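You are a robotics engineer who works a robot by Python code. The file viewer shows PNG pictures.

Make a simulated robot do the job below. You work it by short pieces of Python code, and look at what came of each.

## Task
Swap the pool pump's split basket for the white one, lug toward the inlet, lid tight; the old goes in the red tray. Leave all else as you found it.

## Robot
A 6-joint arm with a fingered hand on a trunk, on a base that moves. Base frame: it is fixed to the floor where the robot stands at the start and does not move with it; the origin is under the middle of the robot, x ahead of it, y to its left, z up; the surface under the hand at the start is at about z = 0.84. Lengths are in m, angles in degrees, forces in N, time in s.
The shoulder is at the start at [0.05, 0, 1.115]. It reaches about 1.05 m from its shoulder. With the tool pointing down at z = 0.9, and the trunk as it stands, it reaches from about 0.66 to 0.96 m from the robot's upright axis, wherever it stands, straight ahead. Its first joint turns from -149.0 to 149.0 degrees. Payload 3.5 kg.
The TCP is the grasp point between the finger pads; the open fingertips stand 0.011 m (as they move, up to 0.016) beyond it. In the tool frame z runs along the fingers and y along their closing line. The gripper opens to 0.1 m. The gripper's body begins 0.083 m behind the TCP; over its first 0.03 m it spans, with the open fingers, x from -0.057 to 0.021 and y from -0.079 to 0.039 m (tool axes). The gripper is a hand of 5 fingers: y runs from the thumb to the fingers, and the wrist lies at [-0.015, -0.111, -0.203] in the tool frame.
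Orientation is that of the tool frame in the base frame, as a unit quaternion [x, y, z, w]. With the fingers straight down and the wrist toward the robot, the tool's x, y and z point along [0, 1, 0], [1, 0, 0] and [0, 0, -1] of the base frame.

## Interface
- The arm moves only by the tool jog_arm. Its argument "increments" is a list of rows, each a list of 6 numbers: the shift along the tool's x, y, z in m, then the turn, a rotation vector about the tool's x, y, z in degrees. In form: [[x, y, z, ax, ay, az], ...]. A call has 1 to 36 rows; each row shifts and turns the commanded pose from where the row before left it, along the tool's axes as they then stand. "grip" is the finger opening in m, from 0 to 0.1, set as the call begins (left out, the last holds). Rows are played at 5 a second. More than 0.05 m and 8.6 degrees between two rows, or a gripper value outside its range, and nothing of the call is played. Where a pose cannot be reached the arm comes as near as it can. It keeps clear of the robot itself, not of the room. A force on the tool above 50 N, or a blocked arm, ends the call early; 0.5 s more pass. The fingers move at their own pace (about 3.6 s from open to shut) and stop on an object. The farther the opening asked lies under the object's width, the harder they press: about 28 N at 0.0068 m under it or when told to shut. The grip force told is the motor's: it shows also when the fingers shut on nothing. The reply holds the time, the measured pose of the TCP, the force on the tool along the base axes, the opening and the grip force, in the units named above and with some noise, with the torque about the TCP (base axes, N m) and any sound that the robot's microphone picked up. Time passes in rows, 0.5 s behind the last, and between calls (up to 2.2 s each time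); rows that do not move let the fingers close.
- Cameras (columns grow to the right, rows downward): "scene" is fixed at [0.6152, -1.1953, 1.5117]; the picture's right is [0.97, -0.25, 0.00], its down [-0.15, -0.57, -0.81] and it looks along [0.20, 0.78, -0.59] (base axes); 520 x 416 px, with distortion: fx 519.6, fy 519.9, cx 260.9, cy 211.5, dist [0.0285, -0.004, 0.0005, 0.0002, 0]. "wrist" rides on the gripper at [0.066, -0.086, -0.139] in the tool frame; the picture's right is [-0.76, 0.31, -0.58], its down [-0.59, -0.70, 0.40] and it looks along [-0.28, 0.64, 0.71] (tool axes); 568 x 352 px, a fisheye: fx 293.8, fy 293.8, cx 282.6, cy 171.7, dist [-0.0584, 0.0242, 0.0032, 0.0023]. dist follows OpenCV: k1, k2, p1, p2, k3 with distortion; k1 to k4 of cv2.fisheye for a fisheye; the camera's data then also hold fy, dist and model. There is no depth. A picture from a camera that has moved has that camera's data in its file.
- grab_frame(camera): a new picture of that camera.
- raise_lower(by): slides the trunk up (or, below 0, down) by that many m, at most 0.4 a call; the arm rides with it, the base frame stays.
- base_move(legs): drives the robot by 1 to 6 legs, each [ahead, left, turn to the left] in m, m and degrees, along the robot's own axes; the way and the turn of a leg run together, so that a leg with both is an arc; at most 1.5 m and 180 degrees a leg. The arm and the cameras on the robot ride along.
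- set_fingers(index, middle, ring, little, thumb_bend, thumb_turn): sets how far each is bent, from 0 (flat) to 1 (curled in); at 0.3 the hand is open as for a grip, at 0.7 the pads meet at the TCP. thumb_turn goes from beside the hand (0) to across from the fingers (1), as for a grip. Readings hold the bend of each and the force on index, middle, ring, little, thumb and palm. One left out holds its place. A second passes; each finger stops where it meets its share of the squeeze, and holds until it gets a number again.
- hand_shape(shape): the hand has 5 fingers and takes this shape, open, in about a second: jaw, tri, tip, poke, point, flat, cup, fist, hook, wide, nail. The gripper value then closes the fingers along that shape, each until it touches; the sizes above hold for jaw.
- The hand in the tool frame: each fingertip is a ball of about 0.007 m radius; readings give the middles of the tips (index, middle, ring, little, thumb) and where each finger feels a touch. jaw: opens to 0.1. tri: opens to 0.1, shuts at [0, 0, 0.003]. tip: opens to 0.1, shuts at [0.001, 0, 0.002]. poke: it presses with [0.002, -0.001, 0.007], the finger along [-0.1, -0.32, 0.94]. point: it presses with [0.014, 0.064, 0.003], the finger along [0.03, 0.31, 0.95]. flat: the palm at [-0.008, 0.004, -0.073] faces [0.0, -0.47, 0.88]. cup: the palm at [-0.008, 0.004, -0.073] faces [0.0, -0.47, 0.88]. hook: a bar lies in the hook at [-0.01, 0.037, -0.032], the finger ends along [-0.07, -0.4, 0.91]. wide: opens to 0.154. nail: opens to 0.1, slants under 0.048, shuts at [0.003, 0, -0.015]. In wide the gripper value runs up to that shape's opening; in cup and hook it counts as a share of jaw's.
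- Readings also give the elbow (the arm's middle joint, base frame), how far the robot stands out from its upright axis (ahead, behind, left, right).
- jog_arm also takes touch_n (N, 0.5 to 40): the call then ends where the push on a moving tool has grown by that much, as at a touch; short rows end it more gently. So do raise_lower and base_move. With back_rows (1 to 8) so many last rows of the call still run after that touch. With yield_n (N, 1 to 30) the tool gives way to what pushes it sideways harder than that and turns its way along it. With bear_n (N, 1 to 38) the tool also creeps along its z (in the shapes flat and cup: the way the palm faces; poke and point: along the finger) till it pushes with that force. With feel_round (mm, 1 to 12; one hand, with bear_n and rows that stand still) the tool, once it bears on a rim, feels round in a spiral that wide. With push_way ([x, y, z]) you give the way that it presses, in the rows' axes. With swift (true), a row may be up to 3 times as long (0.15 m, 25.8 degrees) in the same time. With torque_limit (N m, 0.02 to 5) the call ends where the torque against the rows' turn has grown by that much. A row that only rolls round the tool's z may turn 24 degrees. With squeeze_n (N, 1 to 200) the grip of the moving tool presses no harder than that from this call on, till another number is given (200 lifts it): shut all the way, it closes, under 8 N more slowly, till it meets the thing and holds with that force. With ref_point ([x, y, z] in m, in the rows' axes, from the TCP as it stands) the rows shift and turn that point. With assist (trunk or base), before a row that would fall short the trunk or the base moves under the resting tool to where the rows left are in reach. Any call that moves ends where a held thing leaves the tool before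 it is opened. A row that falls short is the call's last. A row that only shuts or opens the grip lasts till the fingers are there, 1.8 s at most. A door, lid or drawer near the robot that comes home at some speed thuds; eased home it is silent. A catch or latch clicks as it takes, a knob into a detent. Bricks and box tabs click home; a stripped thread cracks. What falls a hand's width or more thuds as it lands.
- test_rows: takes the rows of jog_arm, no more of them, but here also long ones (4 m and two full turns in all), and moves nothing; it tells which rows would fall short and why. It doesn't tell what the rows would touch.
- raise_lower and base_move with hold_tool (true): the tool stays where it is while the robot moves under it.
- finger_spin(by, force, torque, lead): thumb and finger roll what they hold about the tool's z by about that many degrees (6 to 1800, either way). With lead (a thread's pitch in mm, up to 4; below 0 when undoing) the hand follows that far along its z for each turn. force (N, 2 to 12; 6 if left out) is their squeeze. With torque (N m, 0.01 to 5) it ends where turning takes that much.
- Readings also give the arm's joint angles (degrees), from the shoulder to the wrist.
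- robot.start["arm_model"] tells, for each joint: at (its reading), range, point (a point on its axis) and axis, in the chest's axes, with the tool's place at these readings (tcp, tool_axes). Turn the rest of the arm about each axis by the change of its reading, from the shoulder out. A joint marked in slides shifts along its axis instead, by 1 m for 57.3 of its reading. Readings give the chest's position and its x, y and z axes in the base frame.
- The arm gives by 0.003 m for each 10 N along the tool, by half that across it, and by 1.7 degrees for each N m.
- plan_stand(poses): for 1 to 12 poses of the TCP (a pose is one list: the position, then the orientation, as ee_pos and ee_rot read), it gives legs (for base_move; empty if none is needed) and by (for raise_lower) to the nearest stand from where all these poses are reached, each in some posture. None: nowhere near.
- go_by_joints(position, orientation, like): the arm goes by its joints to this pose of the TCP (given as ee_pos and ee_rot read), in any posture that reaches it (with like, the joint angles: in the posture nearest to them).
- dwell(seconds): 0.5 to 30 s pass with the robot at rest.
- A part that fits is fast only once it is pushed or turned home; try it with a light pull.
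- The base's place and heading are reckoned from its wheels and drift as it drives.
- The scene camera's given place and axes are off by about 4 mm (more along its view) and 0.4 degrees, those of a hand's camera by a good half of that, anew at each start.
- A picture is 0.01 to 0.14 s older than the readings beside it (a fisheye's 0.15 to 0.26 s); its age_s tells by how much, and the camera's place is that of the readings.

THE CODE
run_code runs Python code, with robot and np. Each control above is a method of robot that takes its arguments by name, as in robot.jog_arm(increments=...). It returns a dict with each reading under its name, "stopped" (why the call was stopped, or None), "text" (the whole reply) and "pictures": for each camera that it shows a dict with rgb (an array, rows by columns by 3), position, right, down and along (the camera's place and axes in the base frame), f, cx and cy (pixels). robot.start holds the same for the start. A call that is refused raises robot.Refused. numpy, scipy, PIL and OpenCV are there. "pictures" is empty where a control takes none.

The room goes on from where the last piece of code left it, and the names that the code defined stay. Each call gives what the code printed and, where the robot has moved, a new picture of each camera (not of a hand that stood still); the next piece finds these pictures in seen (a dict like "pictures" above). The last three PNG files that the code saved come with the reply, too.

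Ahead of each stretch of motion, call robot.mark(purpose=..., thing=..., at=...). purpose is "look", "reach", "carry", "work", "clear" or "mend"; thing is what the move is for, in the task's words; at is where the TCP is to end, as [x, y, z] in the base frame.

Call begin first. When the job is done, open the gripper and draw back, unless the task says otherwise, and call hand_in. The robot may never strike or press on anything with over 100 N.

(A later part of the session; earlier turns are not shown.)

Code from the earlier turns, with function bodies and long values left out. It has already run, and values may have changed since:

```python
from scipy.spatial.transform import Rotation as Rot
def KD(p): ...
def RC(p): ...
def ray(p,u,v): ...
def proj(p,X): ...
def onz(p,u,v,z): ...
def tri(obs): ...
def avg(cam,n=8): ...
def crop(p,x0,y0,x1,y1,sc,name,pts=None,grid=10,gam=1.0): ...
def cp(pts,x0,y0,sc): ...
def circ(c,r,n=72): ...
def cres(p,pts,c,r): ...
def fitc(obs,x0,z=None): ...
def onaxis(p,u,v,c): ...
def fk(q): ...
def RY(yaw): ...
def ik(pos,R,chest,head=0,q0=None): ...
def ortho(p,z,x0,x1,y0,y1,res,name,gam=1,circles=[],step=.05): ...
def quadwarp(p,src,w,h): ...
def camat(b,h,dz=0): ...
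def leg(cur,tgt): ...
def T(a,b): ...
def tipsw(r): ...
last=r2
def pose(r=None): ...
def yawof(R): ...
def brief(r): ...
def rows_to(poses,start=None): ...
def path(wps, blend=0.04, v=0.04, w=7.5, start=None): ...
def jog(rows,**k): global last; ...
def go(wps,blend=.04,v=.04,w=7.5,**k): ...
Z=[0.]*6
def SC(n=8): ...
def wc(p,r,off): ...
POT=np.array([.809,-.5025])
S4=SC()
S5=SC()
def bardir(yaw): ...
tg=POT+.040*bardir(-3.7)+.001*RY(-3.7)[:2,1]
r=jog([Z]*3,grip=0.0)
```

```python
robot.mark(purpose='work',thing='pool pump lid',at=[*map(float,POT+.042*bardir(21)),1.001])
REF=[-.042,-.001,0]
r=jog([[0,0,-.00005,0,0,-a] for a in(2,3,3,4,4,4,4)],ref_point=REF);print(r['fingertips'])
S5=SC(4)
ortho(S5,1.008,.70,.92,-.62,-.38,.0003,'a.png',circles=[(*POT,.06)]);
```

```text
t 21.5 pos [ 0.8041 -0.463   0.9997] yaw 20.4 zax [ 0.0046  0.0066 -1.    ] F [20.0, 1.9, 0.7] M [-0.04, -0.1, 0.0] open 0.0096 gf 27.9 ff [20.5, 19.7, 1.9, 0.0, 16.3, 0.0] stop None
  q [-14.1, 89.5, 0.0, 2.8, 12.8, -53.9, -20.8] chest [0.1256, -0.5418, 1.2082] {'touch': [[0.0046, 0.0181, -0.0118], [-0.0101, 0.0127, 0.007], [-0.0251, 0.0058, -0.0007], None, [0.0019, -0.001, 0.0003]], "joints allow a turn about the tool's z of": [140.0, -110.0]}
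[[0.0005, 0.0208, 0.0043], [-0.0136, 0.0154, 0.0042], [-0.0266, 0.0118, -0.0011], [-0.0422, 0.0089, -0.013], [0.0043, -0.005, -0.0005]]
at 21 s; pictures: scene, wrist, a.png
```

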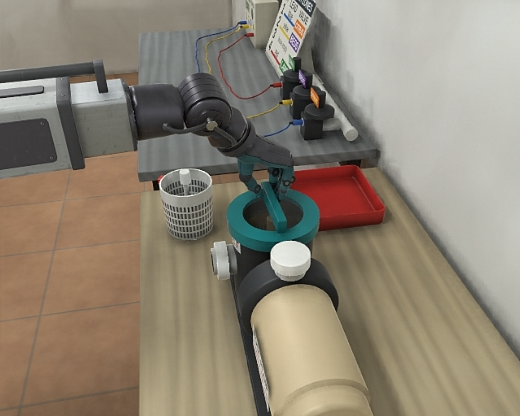

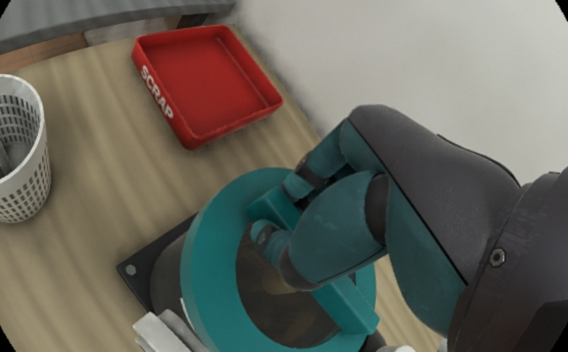

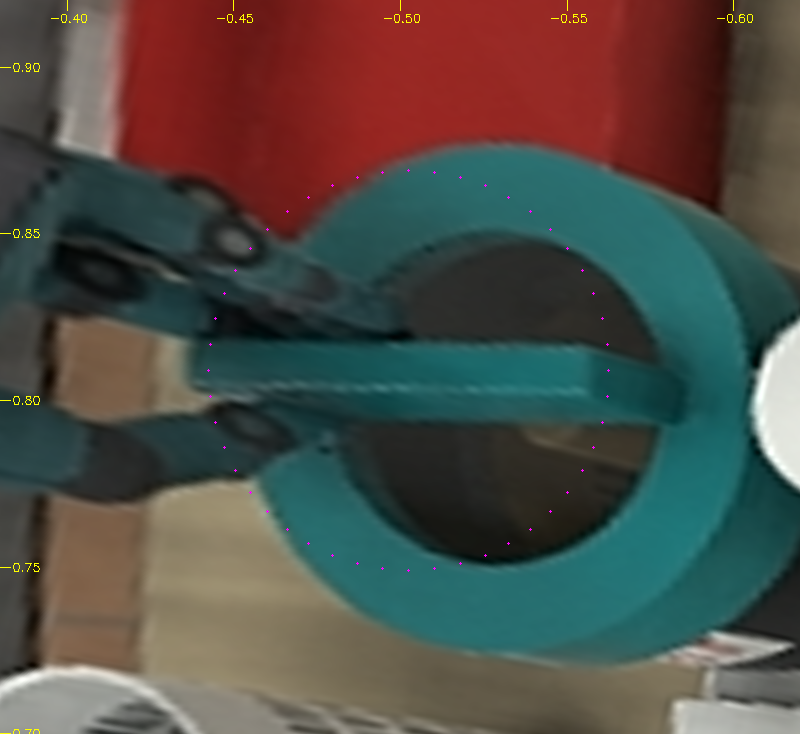

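```python
r=jog([[0,-.0005,-.00005,0,0,-a] for a in(3,4,4,4)],ref_point=REF);print(r['fingertips'])
S5=SC(4)
ortho(S5,1.008,.70,.92,-.62,-.38,.0003,'a.png',circles=[(*POT,.06)]);
```

```text
t 22.8 pos [ 0.7857 -0.4676  1.0004] yaw 35.9 zax [ 0.0045  0.0044 -1.    ] F [7.1, 0.2, -1.0] M [-0.07, -0.05, 0.2] open 0.0097 gf 28.7 ff [16.8, 10.2, 3.4, 1.8, 24.4, 0.0] stop None
  q [-11.0, 89.5, 0.0, 3.0, 24.1, -60.0, -41.9] chest [0.122, -0.5412, 1.2086] {'touch': [[0.0068, 0.0131, 0.0045], [-0.0108, 0.0111, 0.005], [-0.026, 0.0082, 0.0001], [-0.0396, 0.0042, -0.0113], [0.0026, -0.0042, 0.0004]], "joints allow a turn about the tool's z of": [150.0, -100.0]}
[[0.0055, 0.0172, 0.0042], [-0.013, 0.0146, 0.0031], [-0.0274, 0.0128, -0.0006], [-0.0422, 0.0101, -0.0113], [0.0025, -0.0079, 0.0012]]
at 23 s; pictures: scene, wrist, a.png
```

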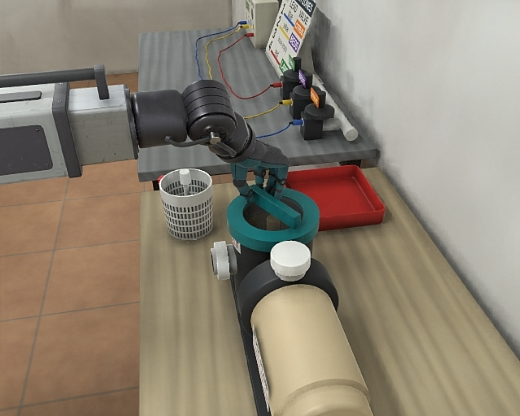

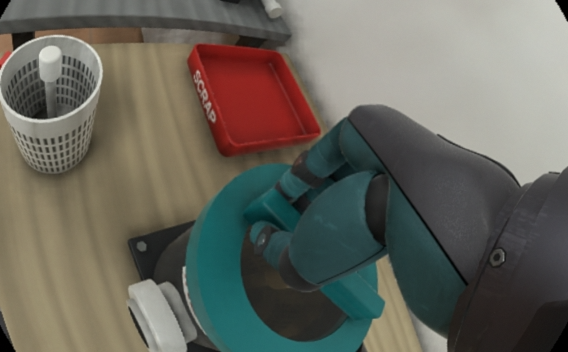

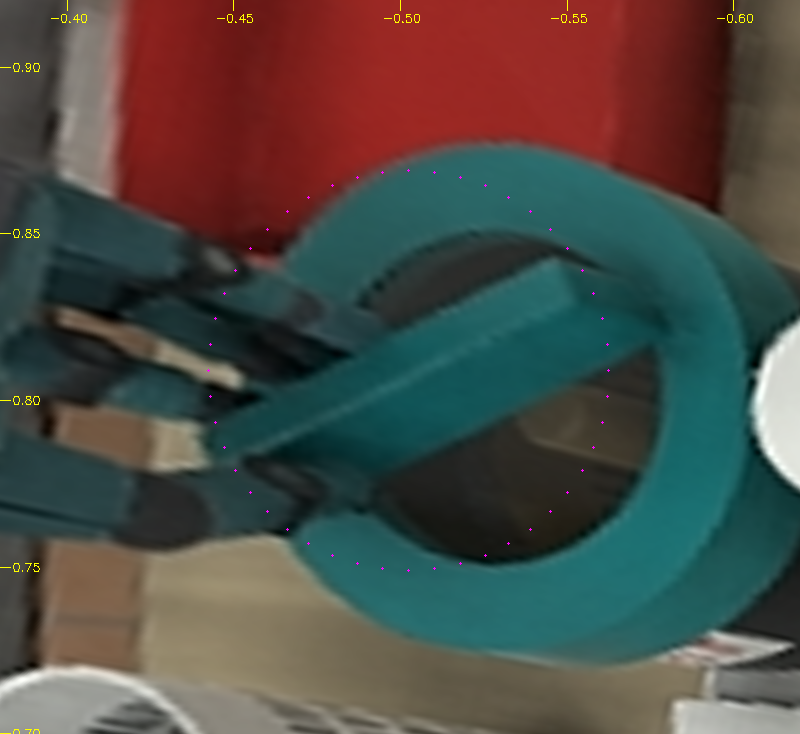

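```python
r6=r;W6=avg('wrist')
rows=[[0,.00015,-.0001,0,0,-a] for a in(5,8,8.5,8.5,8.5,8.5,8.5,8.5,8.5,8.5,7,4)]
print(sum(x[5] for x in rows))
robot.mark(purpose='work',thing='pool pump lid',at=[*map(float,POT+.042*bardir(128)),1.002])
r=jog(rows,ref_point=REF,torque_limit=1.2);print(r['fingertips'])
r7=r;S7=SC();W7=avg('wrist')
ortho(S7,1.008,.70,.92,-.62,-.38,.0003,'a.png',circles=[(*POT,.06)]);
crop(S7,215,160,335,270,10,'b.png',pts=np.r_[proj(S7,circ([*POT,.987],.08))],gam=.7)
```

```text
-92.0
t 25.6 pos [ 0.7734 -0.5252  1.0016] yaw 128.1 zax [-0.0032  0.0031 -1.    ] F [-2.9, 4.9, -3.0] M [0.06, -0.05, 0.09] open 0.0092 gf 27.8 ff [18.1, 9.4, 2.1, 0.9, 23.6, 0.0] stop None
  q [-6.0, 89.7, 0.0, 11.7, 29.3, -114.0, -126.3] chest [0.1236, -0.5412, 1.2084] {'touch': [[0.0068, 0.0125, 0.0038], [-0.0093, 0.0098, 0.0061], [-0.0252, 0.0065, -0.0006], [-0.0389, 0.0044, -0.0117], [0.004, -0.0041, 0.0011]], "joints allow a turn about the tool's z of": [250.0, 0.0]}
[[0.0055, 0.0172, 0.0042], [-0.0111, 0.015, 0.0052], [-0.0259, 0.0108, 0.0001], [-0.0403, 0.0085, -0.0115], [0.0048, -0.0083, 0.0009]]
at 26 s; pictures: scene, wrist, a.png, b.png
```

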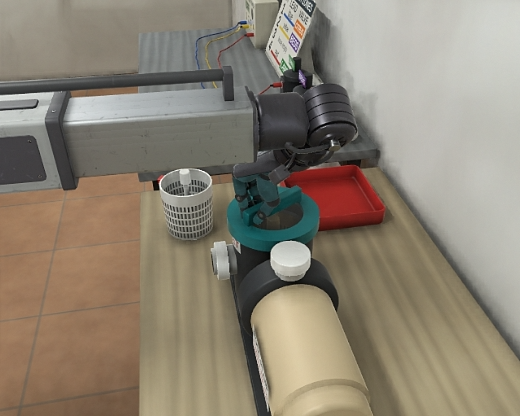

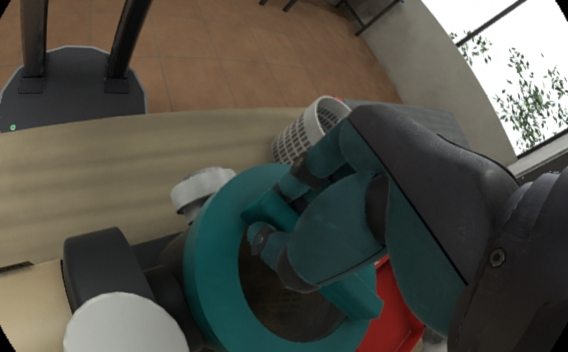

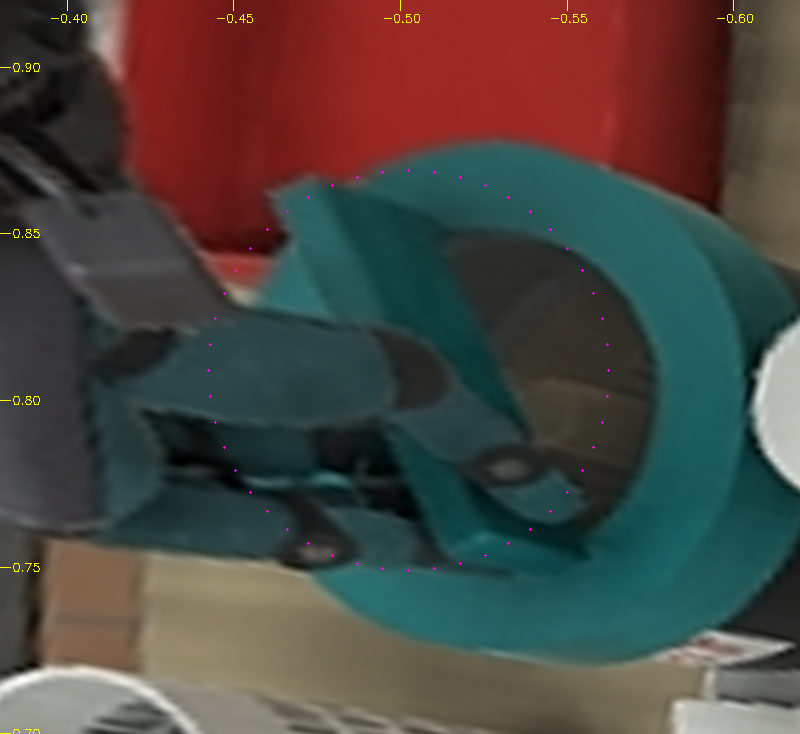

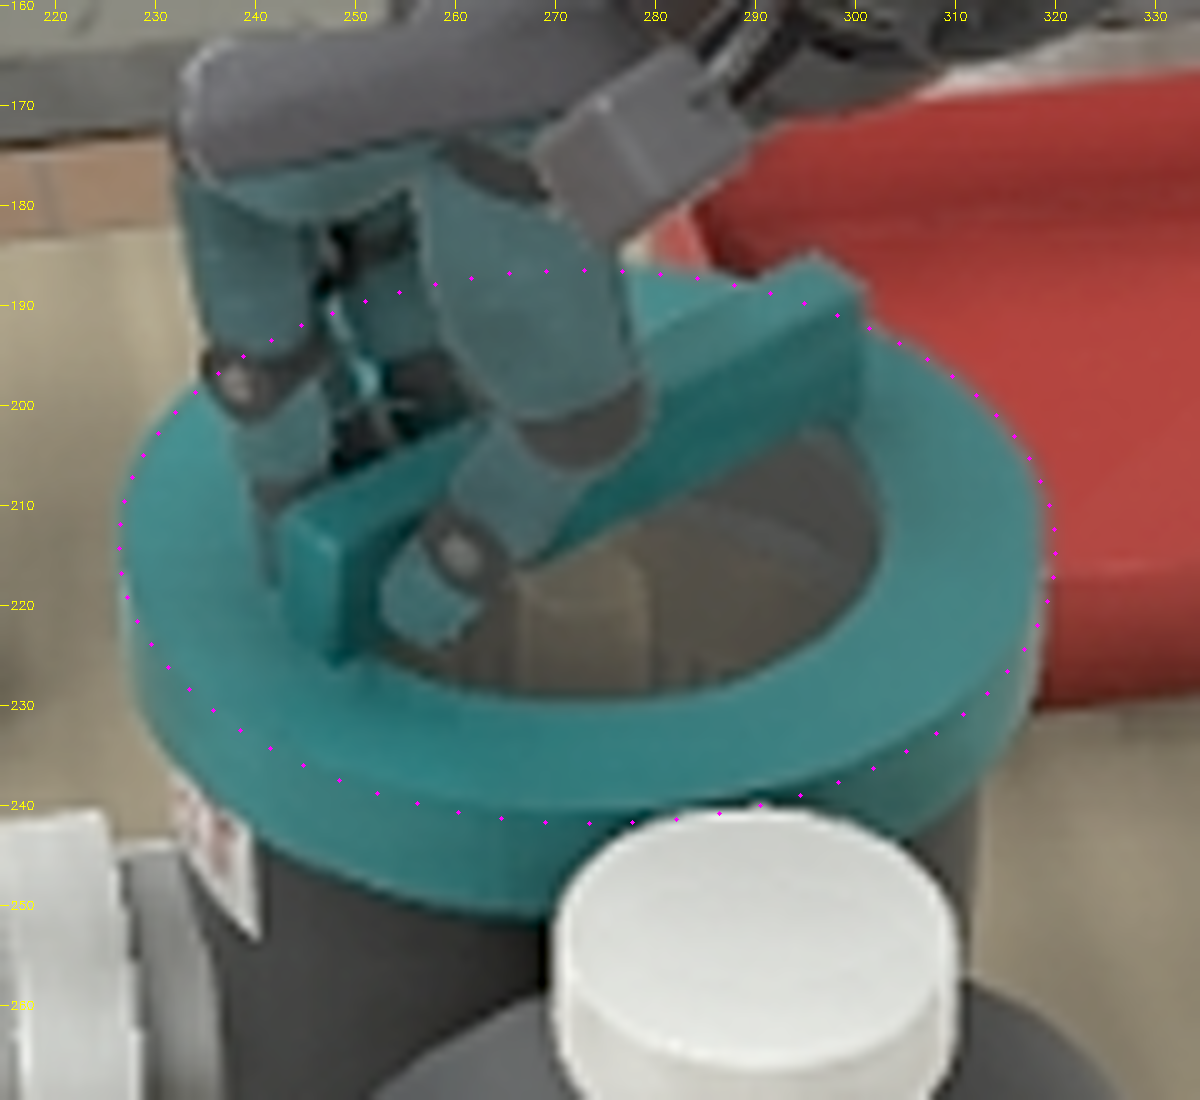

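```python
def eased(total,mx):
    n=int(np.ceil(abs(total)/mx+2));sp=np.minimum(1,np.minimum(np.arange(1,n+1),np.arange(n,0,-1))/3);return sp/sp.sum()*total
def regrip_rows(xy,z,yaw,zup,wait=3):
    p,R=pose();y0=yawof(R);e=np.array([*xy,zup])
    up=[(np.r_[p[:2]+(e-p)[:2]*a,p[2]+(zup-p[2])*b],RY(y0+np.sign(yaw-y0)*c)) for a,b,c in((.05,.2,0),(.3,.6,1),(.7,.92,4),(1,1,12))]
    y1=yawof(up[-1][1]);y2=yaw-np.sign(yaw-y0)*12
    n=int(np.ceil(abs(y2-y1)/15))
    rows=[Z]*wait+rows_to(up)+[[0,0,0,0,0,float(-(y2-y1)/n)]]*n
    dn=[(np.r_[xy,zup+(z-zup)*b],RY(yaw-np.sign(yaw-y0)*c)) for b,c in((.05,4),(.25,0),(.6,0),(.88,0),(1,0))]
    return rows+rows_to(dn,(e,RY(y2)))
rows=regrip_rows(POT+.001*RY(-64.3)[:2,1],1.003,-64.3,1.038)
print(len(rows),robot.test_rows(increments=rows)['text'])
robot.mark(purpose='reach',thing='pool pump lid',at=[*map(float,POT),1.003])
r=jog(rows,grip=.034)
S8=SC(4)
crop(S8,215,160,335,270,10,'b.png',pts=np.r_[proj(S8,circ([*POT,.987],.08)),proj(S8,tipsw(r))],gam=.7)
```

```text
24 would fall short: row 8, 9, 10, 11, 12, 13, 14, 15, 16, 17, 18, 19, 20, 21, 22, 23, 24 (row 8: the arm would meet the robot's body; short by 0.0 m and 5.0 degrees; another posture of the arm reaches the last pose; with assist the robot looks for a place from which the rows are in reach)
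fingertips at the last pose, as now bent (base frame): [[0.823, -0.518, 1.0], [0.806, -0.523, 0.999], [0.792, -0.527, 1.004], [0.778, -0.531, 1.016], [0.812, -0.496, 1.003]]
t 29.4 pos [ 0.8105 -0.5056  1.0387] yaw 106.0 zax [ 0.0023 -0.0017 -1.    ] F [-0.7, 0.6, 0.3] M [-0.03, 0.01, 0.01] open 0.036 gf 0.0 ff [0.1, 0.1, 0.0, 0.1, 0.0, 0.0] stop None
  q [-5.8, 92.8, 0.0, 11.8, 35.5, -104.5, -105.1] chest [0.123, -0.5421, 1.2079] {'out of reach, approached as far as the arm can': "row 8 (row 8: the arm would meet the robot's body; short by 0.0 m and 4.0 degrees)", "joints allow a turn about the tool's z of": [0.0, -20.0]}
at 29 s; pictures: scene, wrist, b.png
```

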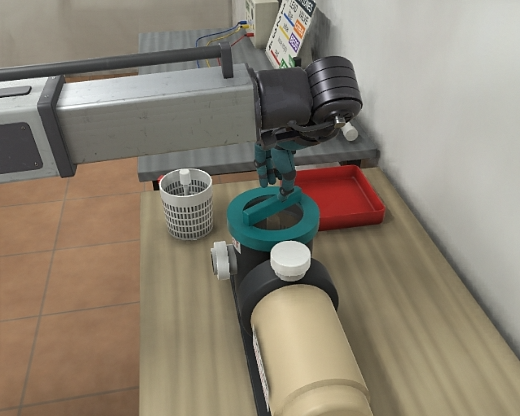

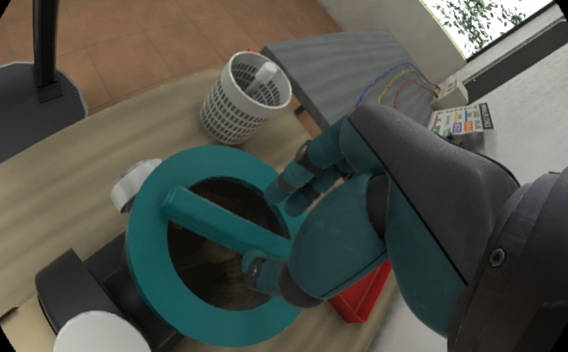

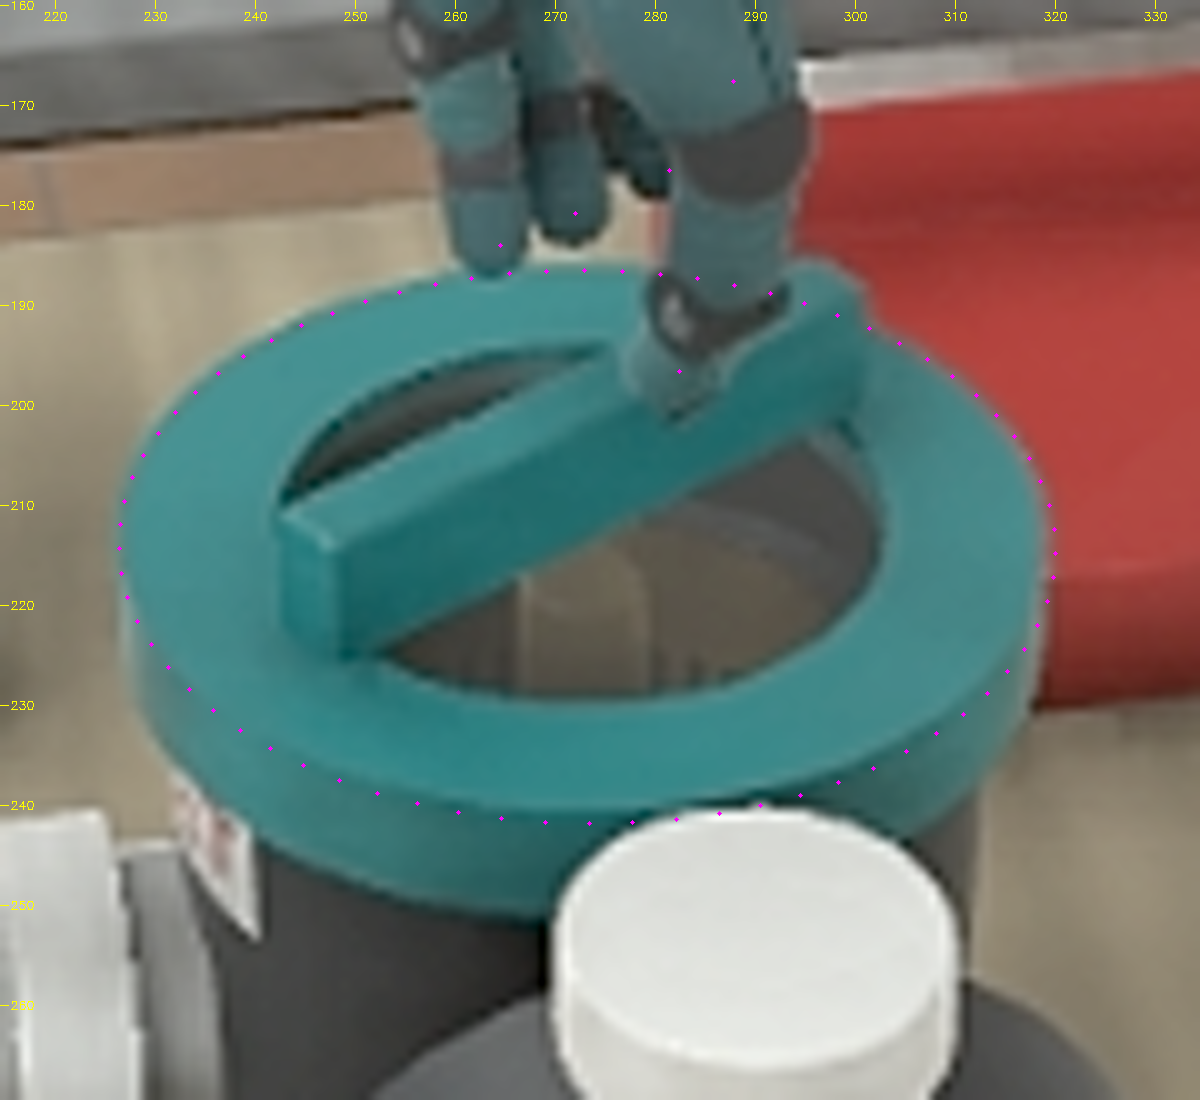

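```python
r8=r;W8=avg('wrist')
def test(rows):
    t=robot.test_rows(increments=rows)['text'].split('\n')[0];return t
roll=lambda a,n:[[0,0,0,0,0,a/n]]*n
for dz in(0,.004,.008,.012,.02,.035,-.01,-.03,-.06):
    print(dz,test([[0,0,dz,0,0,0]]+roll(170,34))[-230:])
print(test(roll(170,12)))
print(test(roll(20,20)))
print(r['text'])
```

```text
0 8, 29, 30, 31, 32, 33, 34, 35 (row 2: the arm would meet the robot's body; short by 0.0 m and 5.0 degrees; another posture of the arm reaches the last pose; with assist the robot looks for a place from which the rows are in reach)
0.004 8, 29, 30, 31, 32, 33, 34, 35 (row 2: the arm would meet the robot's body; short by 0.0 m and 3.0 degrees; another posture of the arm reaches the last pose; with assist the robot looks for a place from which the rows are in reach)
0.008 8, 29, 30, 31, 32, 33, 34, 35 (row 3: the arm would meet the robot's body; short by 0.0 m and 5.0 degrees; another posture of the arm reaches the last pose; with assist the robot looks for a place from which the rows are in reach)
0.012 8, 29, 30, 31, 32, 33, 34, 35 (row 4: the arm would meet the robot's body; short by 0.0 m and 5.0 degrees; another posture of the arm reaches the last pose; with assist the robot looks for a place from which the rows are in reach)
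0.02 every row is in reach
0.035 every row is in reach
-0.01 , 29, 30, 31, 32, 33, 34, 35 (row 1: the arm would meet the robot's body; short by 0.01 m and 0.0 degrees; another posture of the arm reaches the last pose; with assist the robot looks for a place from which the rows are in reach)
-0.03  29, 30, 31, 32, 33, 34, 35 (row 1: the arm would meet the robot's body; short by 0.031 m and 0.0 degrees; another posture of the arm reaches the last pose; with assist the robot looks for a place from which the rows are in reach)
-0.06  29, 30, 31, 32, 33, 34, 35 (row 1: the arm would meet the robot's body; short by 0.061 m and 0.0 degrees; another posture of the arm reaches the last pose; with assist the robot looks for a place from which the rows are in reach)
would fall short: row 1, 2, 3, 4, 5, 6, 7, 8, 9, 10, 11, 12 (row 1: the arm would meet the robot's body; short by 0.0 m and 14.0 degrees; another posture of the arm reaches the last pose; with assist the robot looks for a place from which the rows are in reach)
every row is in reach
t: 29.4
ee_pos: [0.8105, -0.5056, 1.0387]
ee_rot: [-0.139, 0.99, -0.001, 0.001]
ft_force: [-0.7, 0.6, 0.3]
moment: [-0.03, 0.01, 0.01]
opening: 0.036
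grasp_force: 0.0
shape: jaw
bend: [0.57, 0.56, 0.57, 0.56, 0.56, 1.0]
finger forces: [0.1, 0.1, 0.0, 0.1, 0.0, 0.0]
fingertips: [[0.0058, 0.0236, 0.0039], [-0.0095, 0.0245, 0.003], [-0.0276, 0.0236, -0.0003], [-0.0426, 0.0272, -0.0115], [0.0006, -0.0248, 0.0028]]
joint angles: [-5.8, 92.8, 0.0, 11.8, 35.5, -104.5, -105.1]
elbow: [0.7576, -0.6008, 1.2383]
out of reach, approached as far as the arm can: row 8 (row 8: the arm would meet the robot's body; short by 0.0 m and 4.0 degrees)
joints allow a turn about the tool's z of: [0.0, -20.0]
trunk travel left (down, up): [-0.704, 0.006]
robot x, y, heading: [0.1223, -0.5434, -10.3]
stands out: [0.781, 0.351, 0.31, 0.31]
chest position: [0.123, -0.5421, 1.2079]
chest axes: [[0.9833, -0.1819, 0.0005], [0.1819, 0.9833, -0.0008], [-0.0003, 0.0009, 1.0]]
at 29 s; pictures: scene, wrist
```

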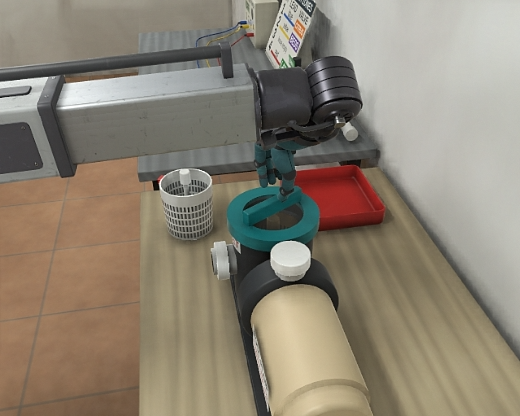

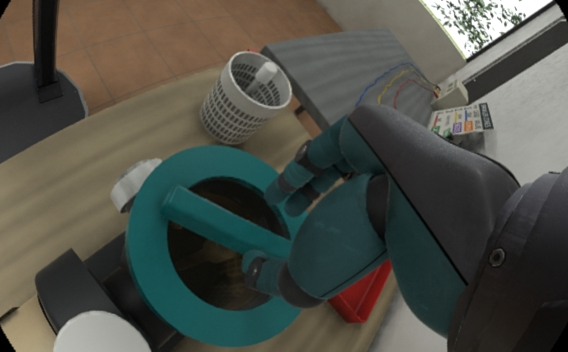

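```python
def lean(a): return Rot.from_euler('y',-a,degrees=True).as_matrix()
tg=POT+.001*RY(-64.3)[:2,1]
ps=path([[*tg,1.035,70],[*tg,1.035,-62],[*tg,1.003,-64.3]],blend=.01,v=.012,w=8.2)
p0,R_=pose()
ps=[(p0,lean(2)@R_)]+[(p,lean(np.interp(yawof(R),[30,75,100,106],[0,4,4,3]))@R) for p,R in ps]
for p,R in ps[-12:]: print(p,round(yawof(R),1))
rows=rows_to(ps);t=test(rows);print(len(rows),t)
```

```text
[ 0.8094 -0.5034  1.035 ] 1.9
[ 0.8094 -0.5034  1.0349] -6.2
[ 0.8094 -0.5034  1.0348] -14.2
[ 0.8094 -0.5034  1.0345] -22.2
[ 0.8094 -0.5034  1.0341] -30.2
[ 0.8094 -0.5034  1.0334] -38.2
[ 0.8094 -0.5034  1.0324] -46.2
[ 0.8094 -0.5034  1.0308] -54.2
[ 0.8094 -0.5034  1.0264] -62.2
[ 0.8094 -0.5034  1.0147] -63.5
[ 0.8094 -0.5034  1.0069] -64.0
[ 0.8094 -0.5034  1.003 ] -64.3
26 every row is in reach
at 29 s; pictures: scene, wrist
```

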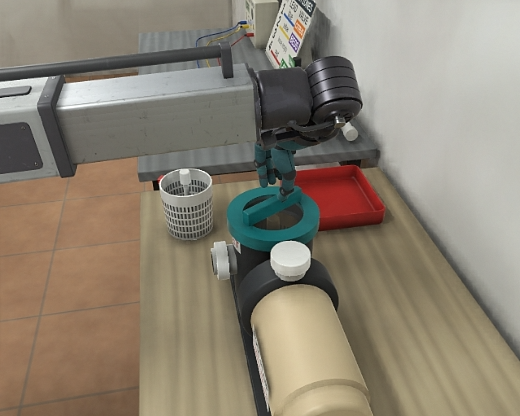

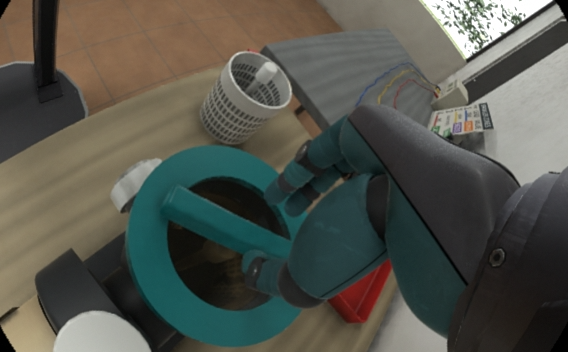

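```python
import re,ast
def endtips(rows):
    t=robot.test_rows(increments=rows)['text'];return np.array(ast.literal_eval(t.split('(base frame): ')[1].split('\n')[0]))
err=endtips(rows)-(ps[-1][0]+np.array(last['fingertips'])@ps[-1][1].T);print(err)
def jog(rows,check=True,**k):
    global last
    if check and 'ref_point' not in k:
        t=test(rows)
        assert t.startswith('every row'),t
    last=robot.jog_arm(increments=rows,**k);brief(last);return last
if np.abs(err).max()<.004:
    r=jog(rows)
    S9=SC(4)
    crop(S9,215,160,335,270,10,'b.png',pts=np.r_[proj(S9,circ([*POT,.987],.08)),proj(S9,tipsw(r))],gam=.7)
```

```text
[[ 0.0001  0.0002 -0.0001]
 [-0.0005 -0.0004  0.    ]
 [ 0.0002 -0.0004 -0.0003]
 [-0.0008  0.0004 -0.0005]
 [-0.0002  0.0008 -0.0002]]
t 34.9 pos [ 0.8101 -0.5034  1.0027] yaw -64.0 zax [-0.0039 -0.0009 -1.    ] F [-0.2, 0.4, -0.1] M [0.03, 0.0, 0.02] open 0.036 gf 0.0 ff [0.0, 0.1, 0.0, 0.0, 0.1, 0.1] stop None
  q [-24.3, 89.7, 0.0, 6.5, -36.3, -82.7, 80.3] chest [0.1229, -0.5416, 1.2078] {"joints allow a turn about the tool's z of": [60.0, -190.0]}
at 35 s; pictures: scene, wrist, b.png
```

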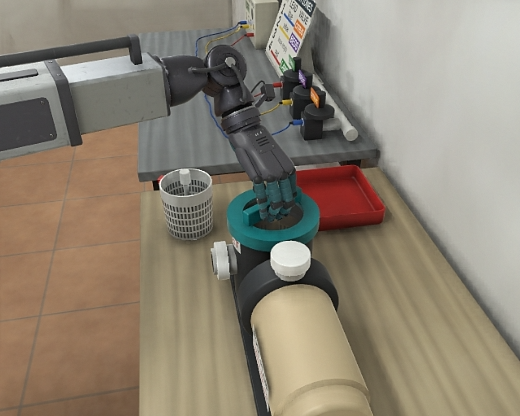

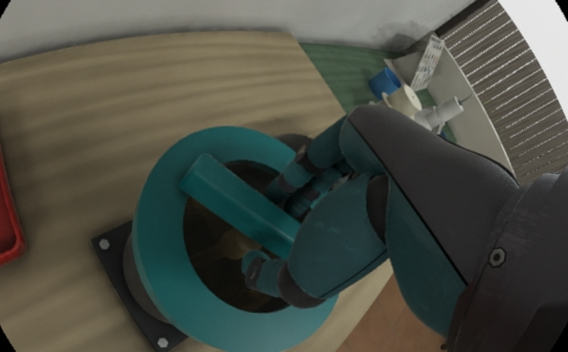

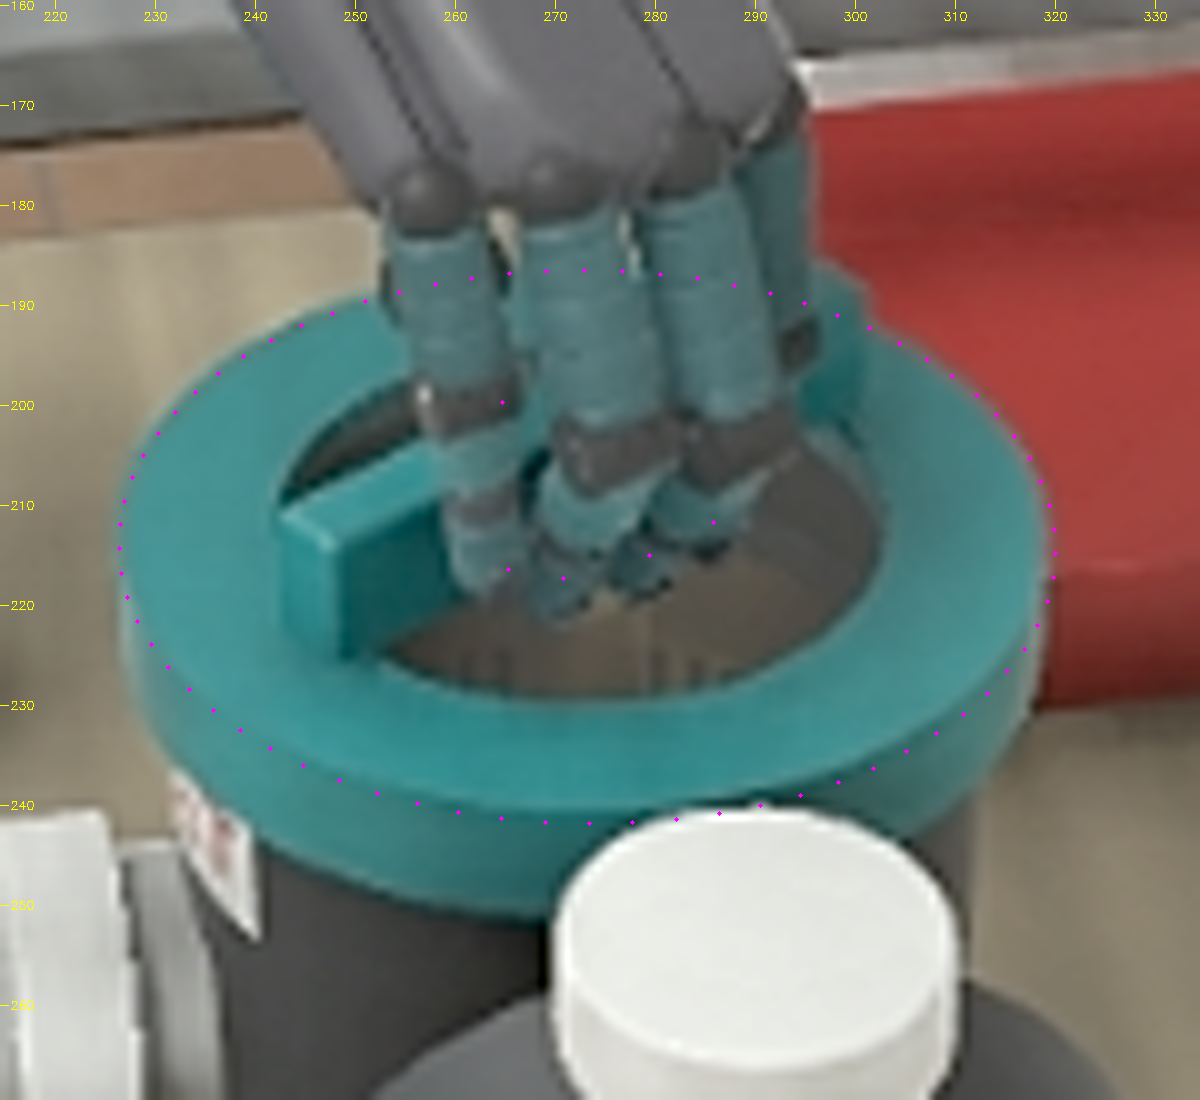

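```python
r9=last;W9=avg('wrist')
r=jog([Z]*2,grip=0.0)
robot.mark(purpose='work',thing='pool pump lid',at=[*map(float,POT),1.007])
rows=[[0,0,float(-.0045*a/158),0,0,float(-a)] for a in eased(158,8.5)]+[Z,Z]
print(test(rows))
r=jog(rows,ref_point=[0,-.001,0],torque_limit=1.0);print(r['fingertips'])
r10=r;S10=SC();W10=avg('wrist')
crop(S10,215,160,335,270,10,'b.png',pts=np.r_[proj(S10,circ([*POT,.987],.08))],gam=.7)
```

```text
t 37.1 pos [ 0.8085 -0.5031  1.0021] yaw -64.2 zax [-0.0039 -0.0009 -1.    ] F [-2.3, -1.0, -0.6] M [0.02, -0.02, 0.07] open 0.0081 gf 28.4 ff [15.7, 7.0, 3.3, 1.5, 27.4, 0.1] stop None
  q [-24.3, 89.7, 0.0, 6.5, -36.4, -82.8, 80.4] chest [0.1226, -0.5418, 1.2079] {'mean force': [-0.33, -0.72, -0.04], 'touch': [[0.0081, 0.0092, 0.0031], [-0.0113, 0.008, 0.0034], [-0.0274, 0.0073, 0.0002], [-0.0427, 0.0061, -0.0127], [0.0007, -0.0067, 0.0016]], "joints allow a turn about the tool's z of": [60.0, -190.0]}
every row is in reach
t 42.1 pos [ 0.8078 -0.5035  1.0047] yaw 94.0 zax [-0.0041  0.0019 -1.    ] F [-2.9, -5.2, -5.1] M [-0.01, 0.04, 0.0] open 0.0085 gf 27.9 ff [12.3, 5.7, 3.5, 0.1, 26.2, 0.0] stop None
  q [-5.1, 90.0, 0.0, 10.4, 36.7, -95.8, -97.3] chest [0.1231, -0.5425, 1.2078] {'mean force': [-3.78, -3.94, -6.24], 'touch': [[0.0038, 0.008, 0.0035], [-0.0101, 0.0058, 0.003], [-0.0254, 0.0034, -0.0007], None, [0.0009, -0.0094, 0.0031]], "joints allow a turn about the tool's z of": [210.0, -40.0]}
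[[0.0028, 0.0125, 0.0032], [-0.0113, 0.0103, 0.003], [-0.0265, 0.0073, -0.0006], [-0.0417, 0.0099, -0.0107], [0.0019, -0.0135, 0.0035]]
at 42 s; pictures: scene, wrist, b.png
```

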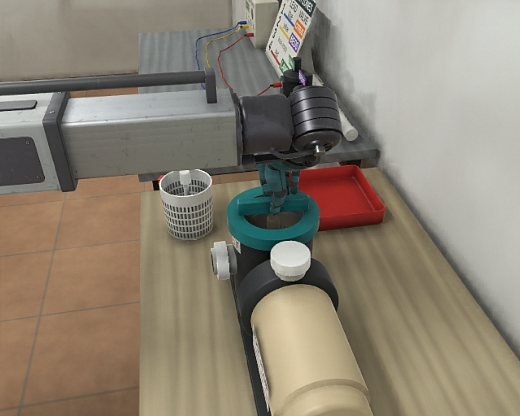

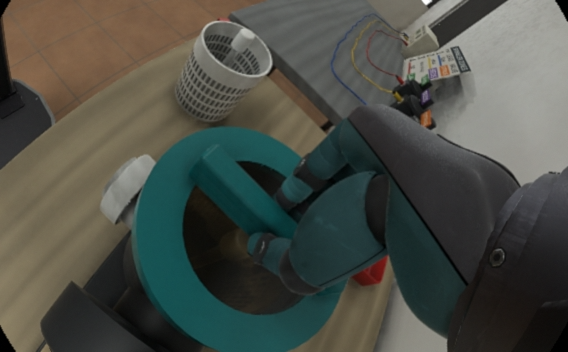

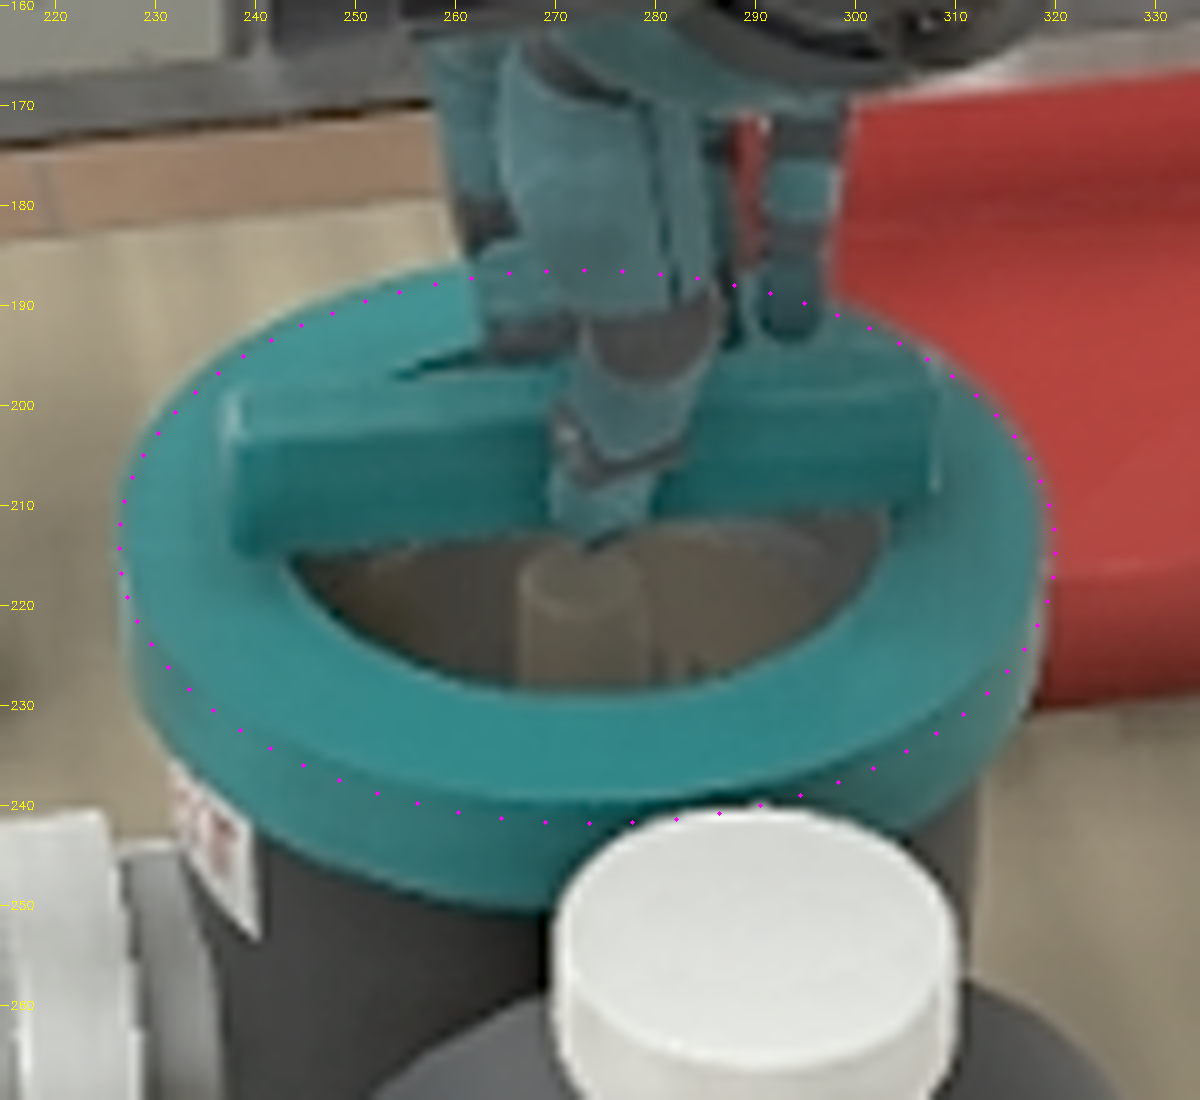

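```python
R=pose()[1];d=R.T@np.array([-.001,-.001,.0003])
rows=[[*map(float,d*a/22),0,0,-a] for a in(4,7,7,4)]+[Z,Z]
print(test(rows))
r=jog(rows,ref_point=[0,-.001,0],torque_limit=1.0);print(r['fingertips'])
r11=r;S11=SC();W11=avg('wrist')
crop(S11,215,160,335,270,10,'b.png',pts=np.r_[proj(S11,circ([*POT,.987],.08))],gam=.7)
ortho(S11,1.016,.70,.92,-.62,-.38,.0003,'a.png',circles=[(*POT,.06)]);
```

```text
every row is in reach
t 43.9 pos [ 0.8077 -0.504   1.006 ] yaw 115.8 zax [-0.0009  0.0039 -1.    ] F [-3.7, -2.8, -6.1] M [0.04, -0.01, 0.02] open 0.0076 gf 28.1 ff [12.9, 6.4, 5.7, 0.0, 26.5, 0.0] stop None
  q [-6.7, 90.0, 0.0, 12.5, 33.5, -107.4, -114.3] chest [0.123, -0.5424, 1.2078] {'mean force': [-0.96, -2.14, -4.63], 'touch': [[0.0042, 0.009, 0.0027], [-0.011, 0.0056, 0.0036], [-0.0274, 0.0043, 0.0], None, [-0.0007, -0.0094, 0.0028]], "joints allow a turn about the tool's z of": [230.0, -10.0]}
[[0.0041, 0.0125, 0.0021], [-0.0109, 0.0108, 0.003], [-0.0284, 0.009, 0.0], [-0.0417, 0.0099, -0.0107], [0.0006, -0.0128, 0.0034]]
at 44 s; pictures: scene, wrist, b.png, a.png
```

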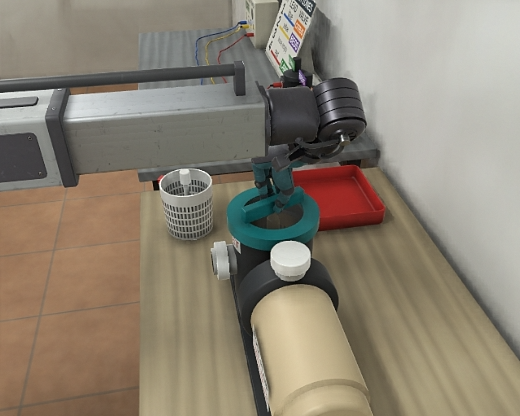

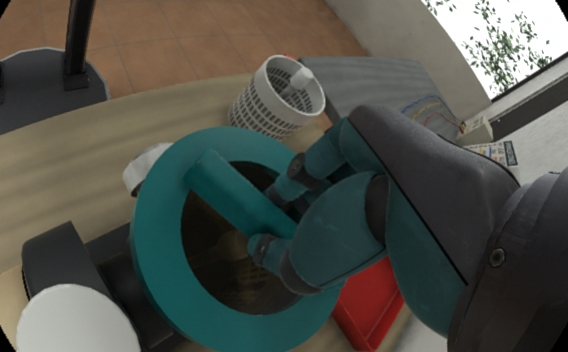

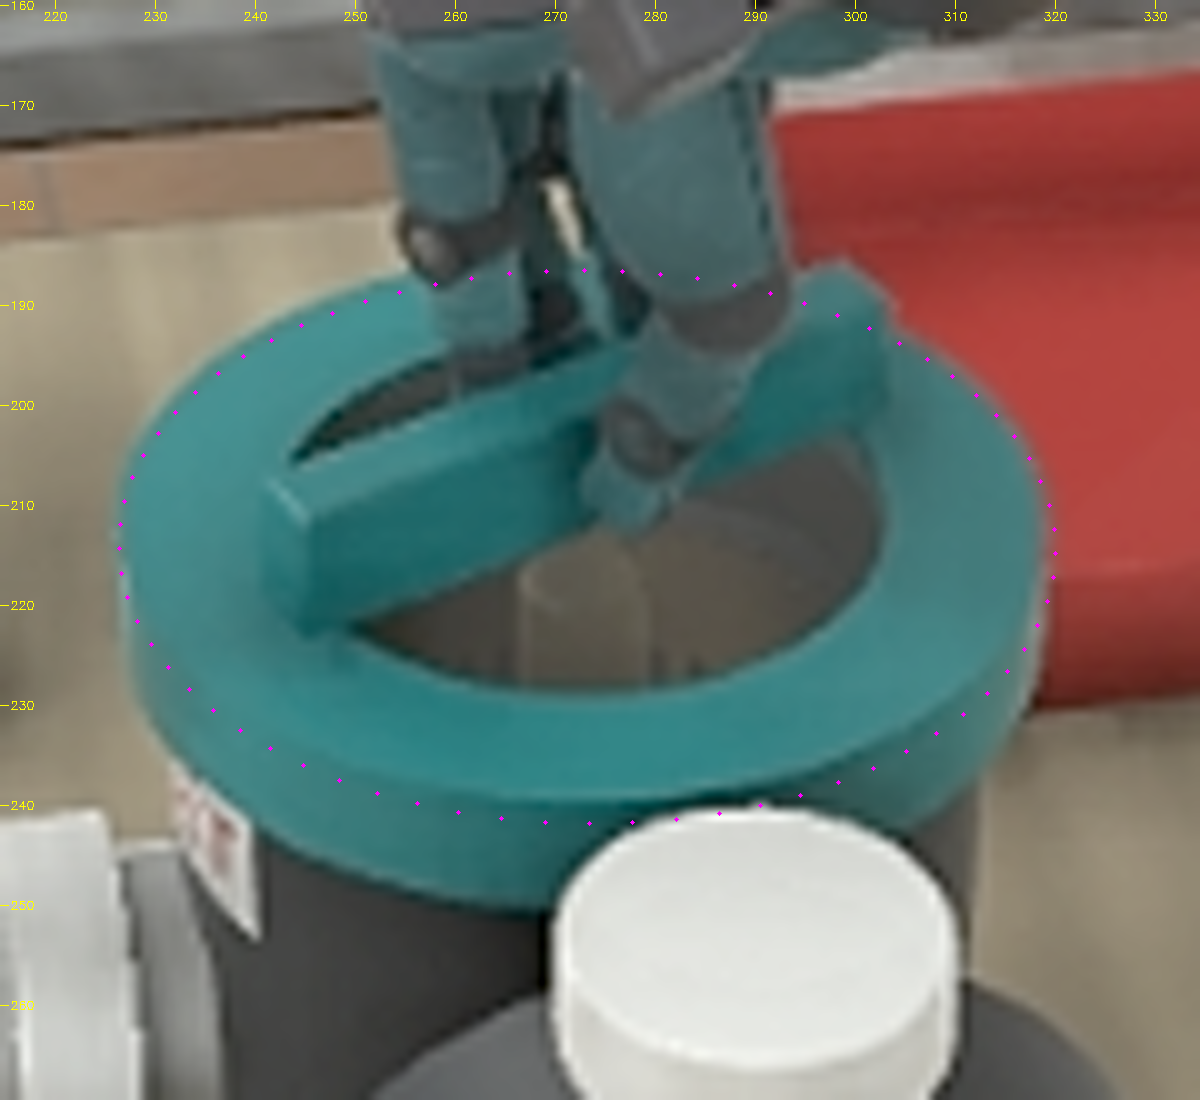

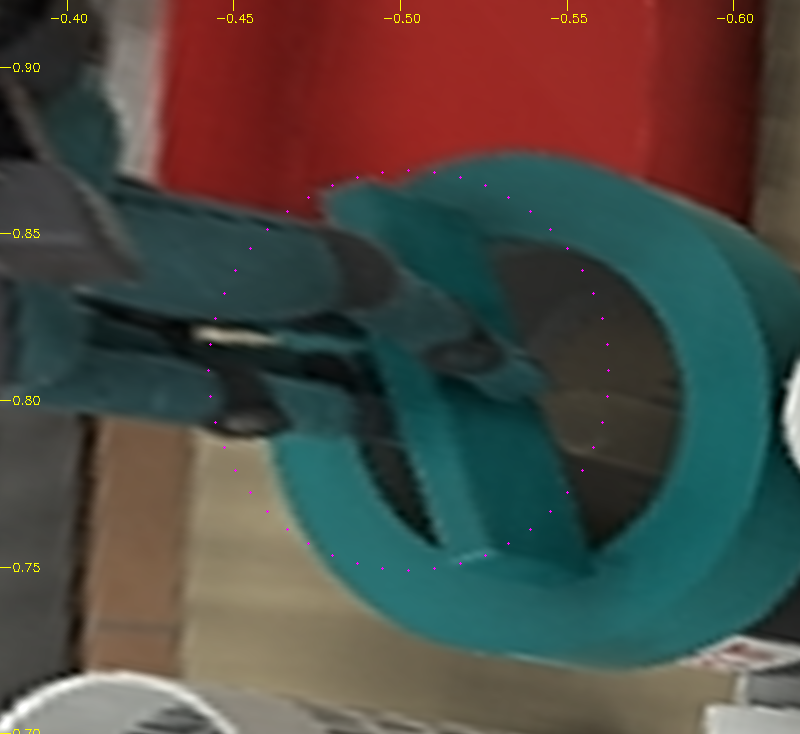

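```python
robot.mark(purpose='work',thing='pool pump lid',at=[*map(float,POT),1.012])
r=jog([[0,0,-.001,0,0,0]]*5+[Z,Z],touch_n=5);print(r['text'])
S12=SC(4)
crop(S12,215,160,335,270,10,'b.png',pts=np.r_[proj(S11,circ([*POT,.987],.08))],gam=.7)
```

```text
t 45.3 pos [ 0.8079 -0.504   1.0059] yaw 115.9 zax [-0.0028  0.0034 -1.    ] F [-2.1, -3.1, -2.7] M [0.0, 0.02, -0.05] open 0.0077 gf 28.1 ff [12.7, 5.9, 6.4, 0.1, 26.5, 0.0] stop stopped in row 5: the force on the tool changed by as much as was asked; the commanded pose now lies on the row's line, as far along as the tool got
  q [-6.7, 90.0, 0.0, 12.6, 33.5, -107.5, -114.4] chest [0.1232, -0.5423, 1.2079] {'touch': [[0.0059, 0.0084, 0.0031], [-0.0092, 0.0061, 0.0035], [-0.0266, 0.004, -0.0002], None, [-0.0008, -0.0091, 0.0023]], "joints allow a turn about the tool's z of": [230.0, -10.0], 'stopped in row 5': "the force on the tool changed by as much as was asked; the commanded pose now lies on the row's line, as far along as the tool got"}
t: 45.3
ee_pos: [0.8079, -0.504, 1.0059]
ee_rot: [-0.224, 0.975, 0.002, -0.001]
ft_force: [-2.1, -3.1, -2.7]
moment: [0.0, 0.02, -0.05]
opening: 0.0077
grasp_force: 28.1
shape: jaw
bend: [0.66, 0.67, 0.69, 0.69, 0.66, 1.0]
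finger forces: [12.7, 5.9, 6.4, 0.1, 26.5, 0.0]
fingertips: [[0.0048, 0.012, 0.0027], [-0.0109, 0.0108, 0.003], [-0.0284, 0.009, 0.0], [-0.0417, 0.0099, -0.0107], [0.0006, -0.0128, 0.0034]]
touch: [[0.0059, 0.0084, 0.0031], [-0.0092, 0.0061, 0.0035], [-0.0266, 0.004, -0.0002], -, [-0.0008, -0.0091, 0.0023]]
joint angles: [-6.7, 90.0, 0.0, 12.6, 33.5, -107.5, -114.4]
elbow: [0.7719, -0.5925, 1.2072]
joints allow a turn about the tool's z of: [230.0, -10.0]
trunk travel left (down, up): [-0.703, 0.007]
robot x, y, heading: [0.1224, -0.5434, -10.3]
stands out: [0.795, 0.351, 0.31, 0.31]
chest position: [0.1232, -0.5423, 1.2079]
chest axes: [[0.9833, -0.182, 0.0003], [0.182, 0.9833, -0.0006], [-0.0002, 0.0007, 1.0]]
stopped in row 5: the force on the tool changed by as much as was asked; the commanded pose now lies on the row's line, as far along as the tool got
at 45 s; pictures: scene, wrist, b.png
```

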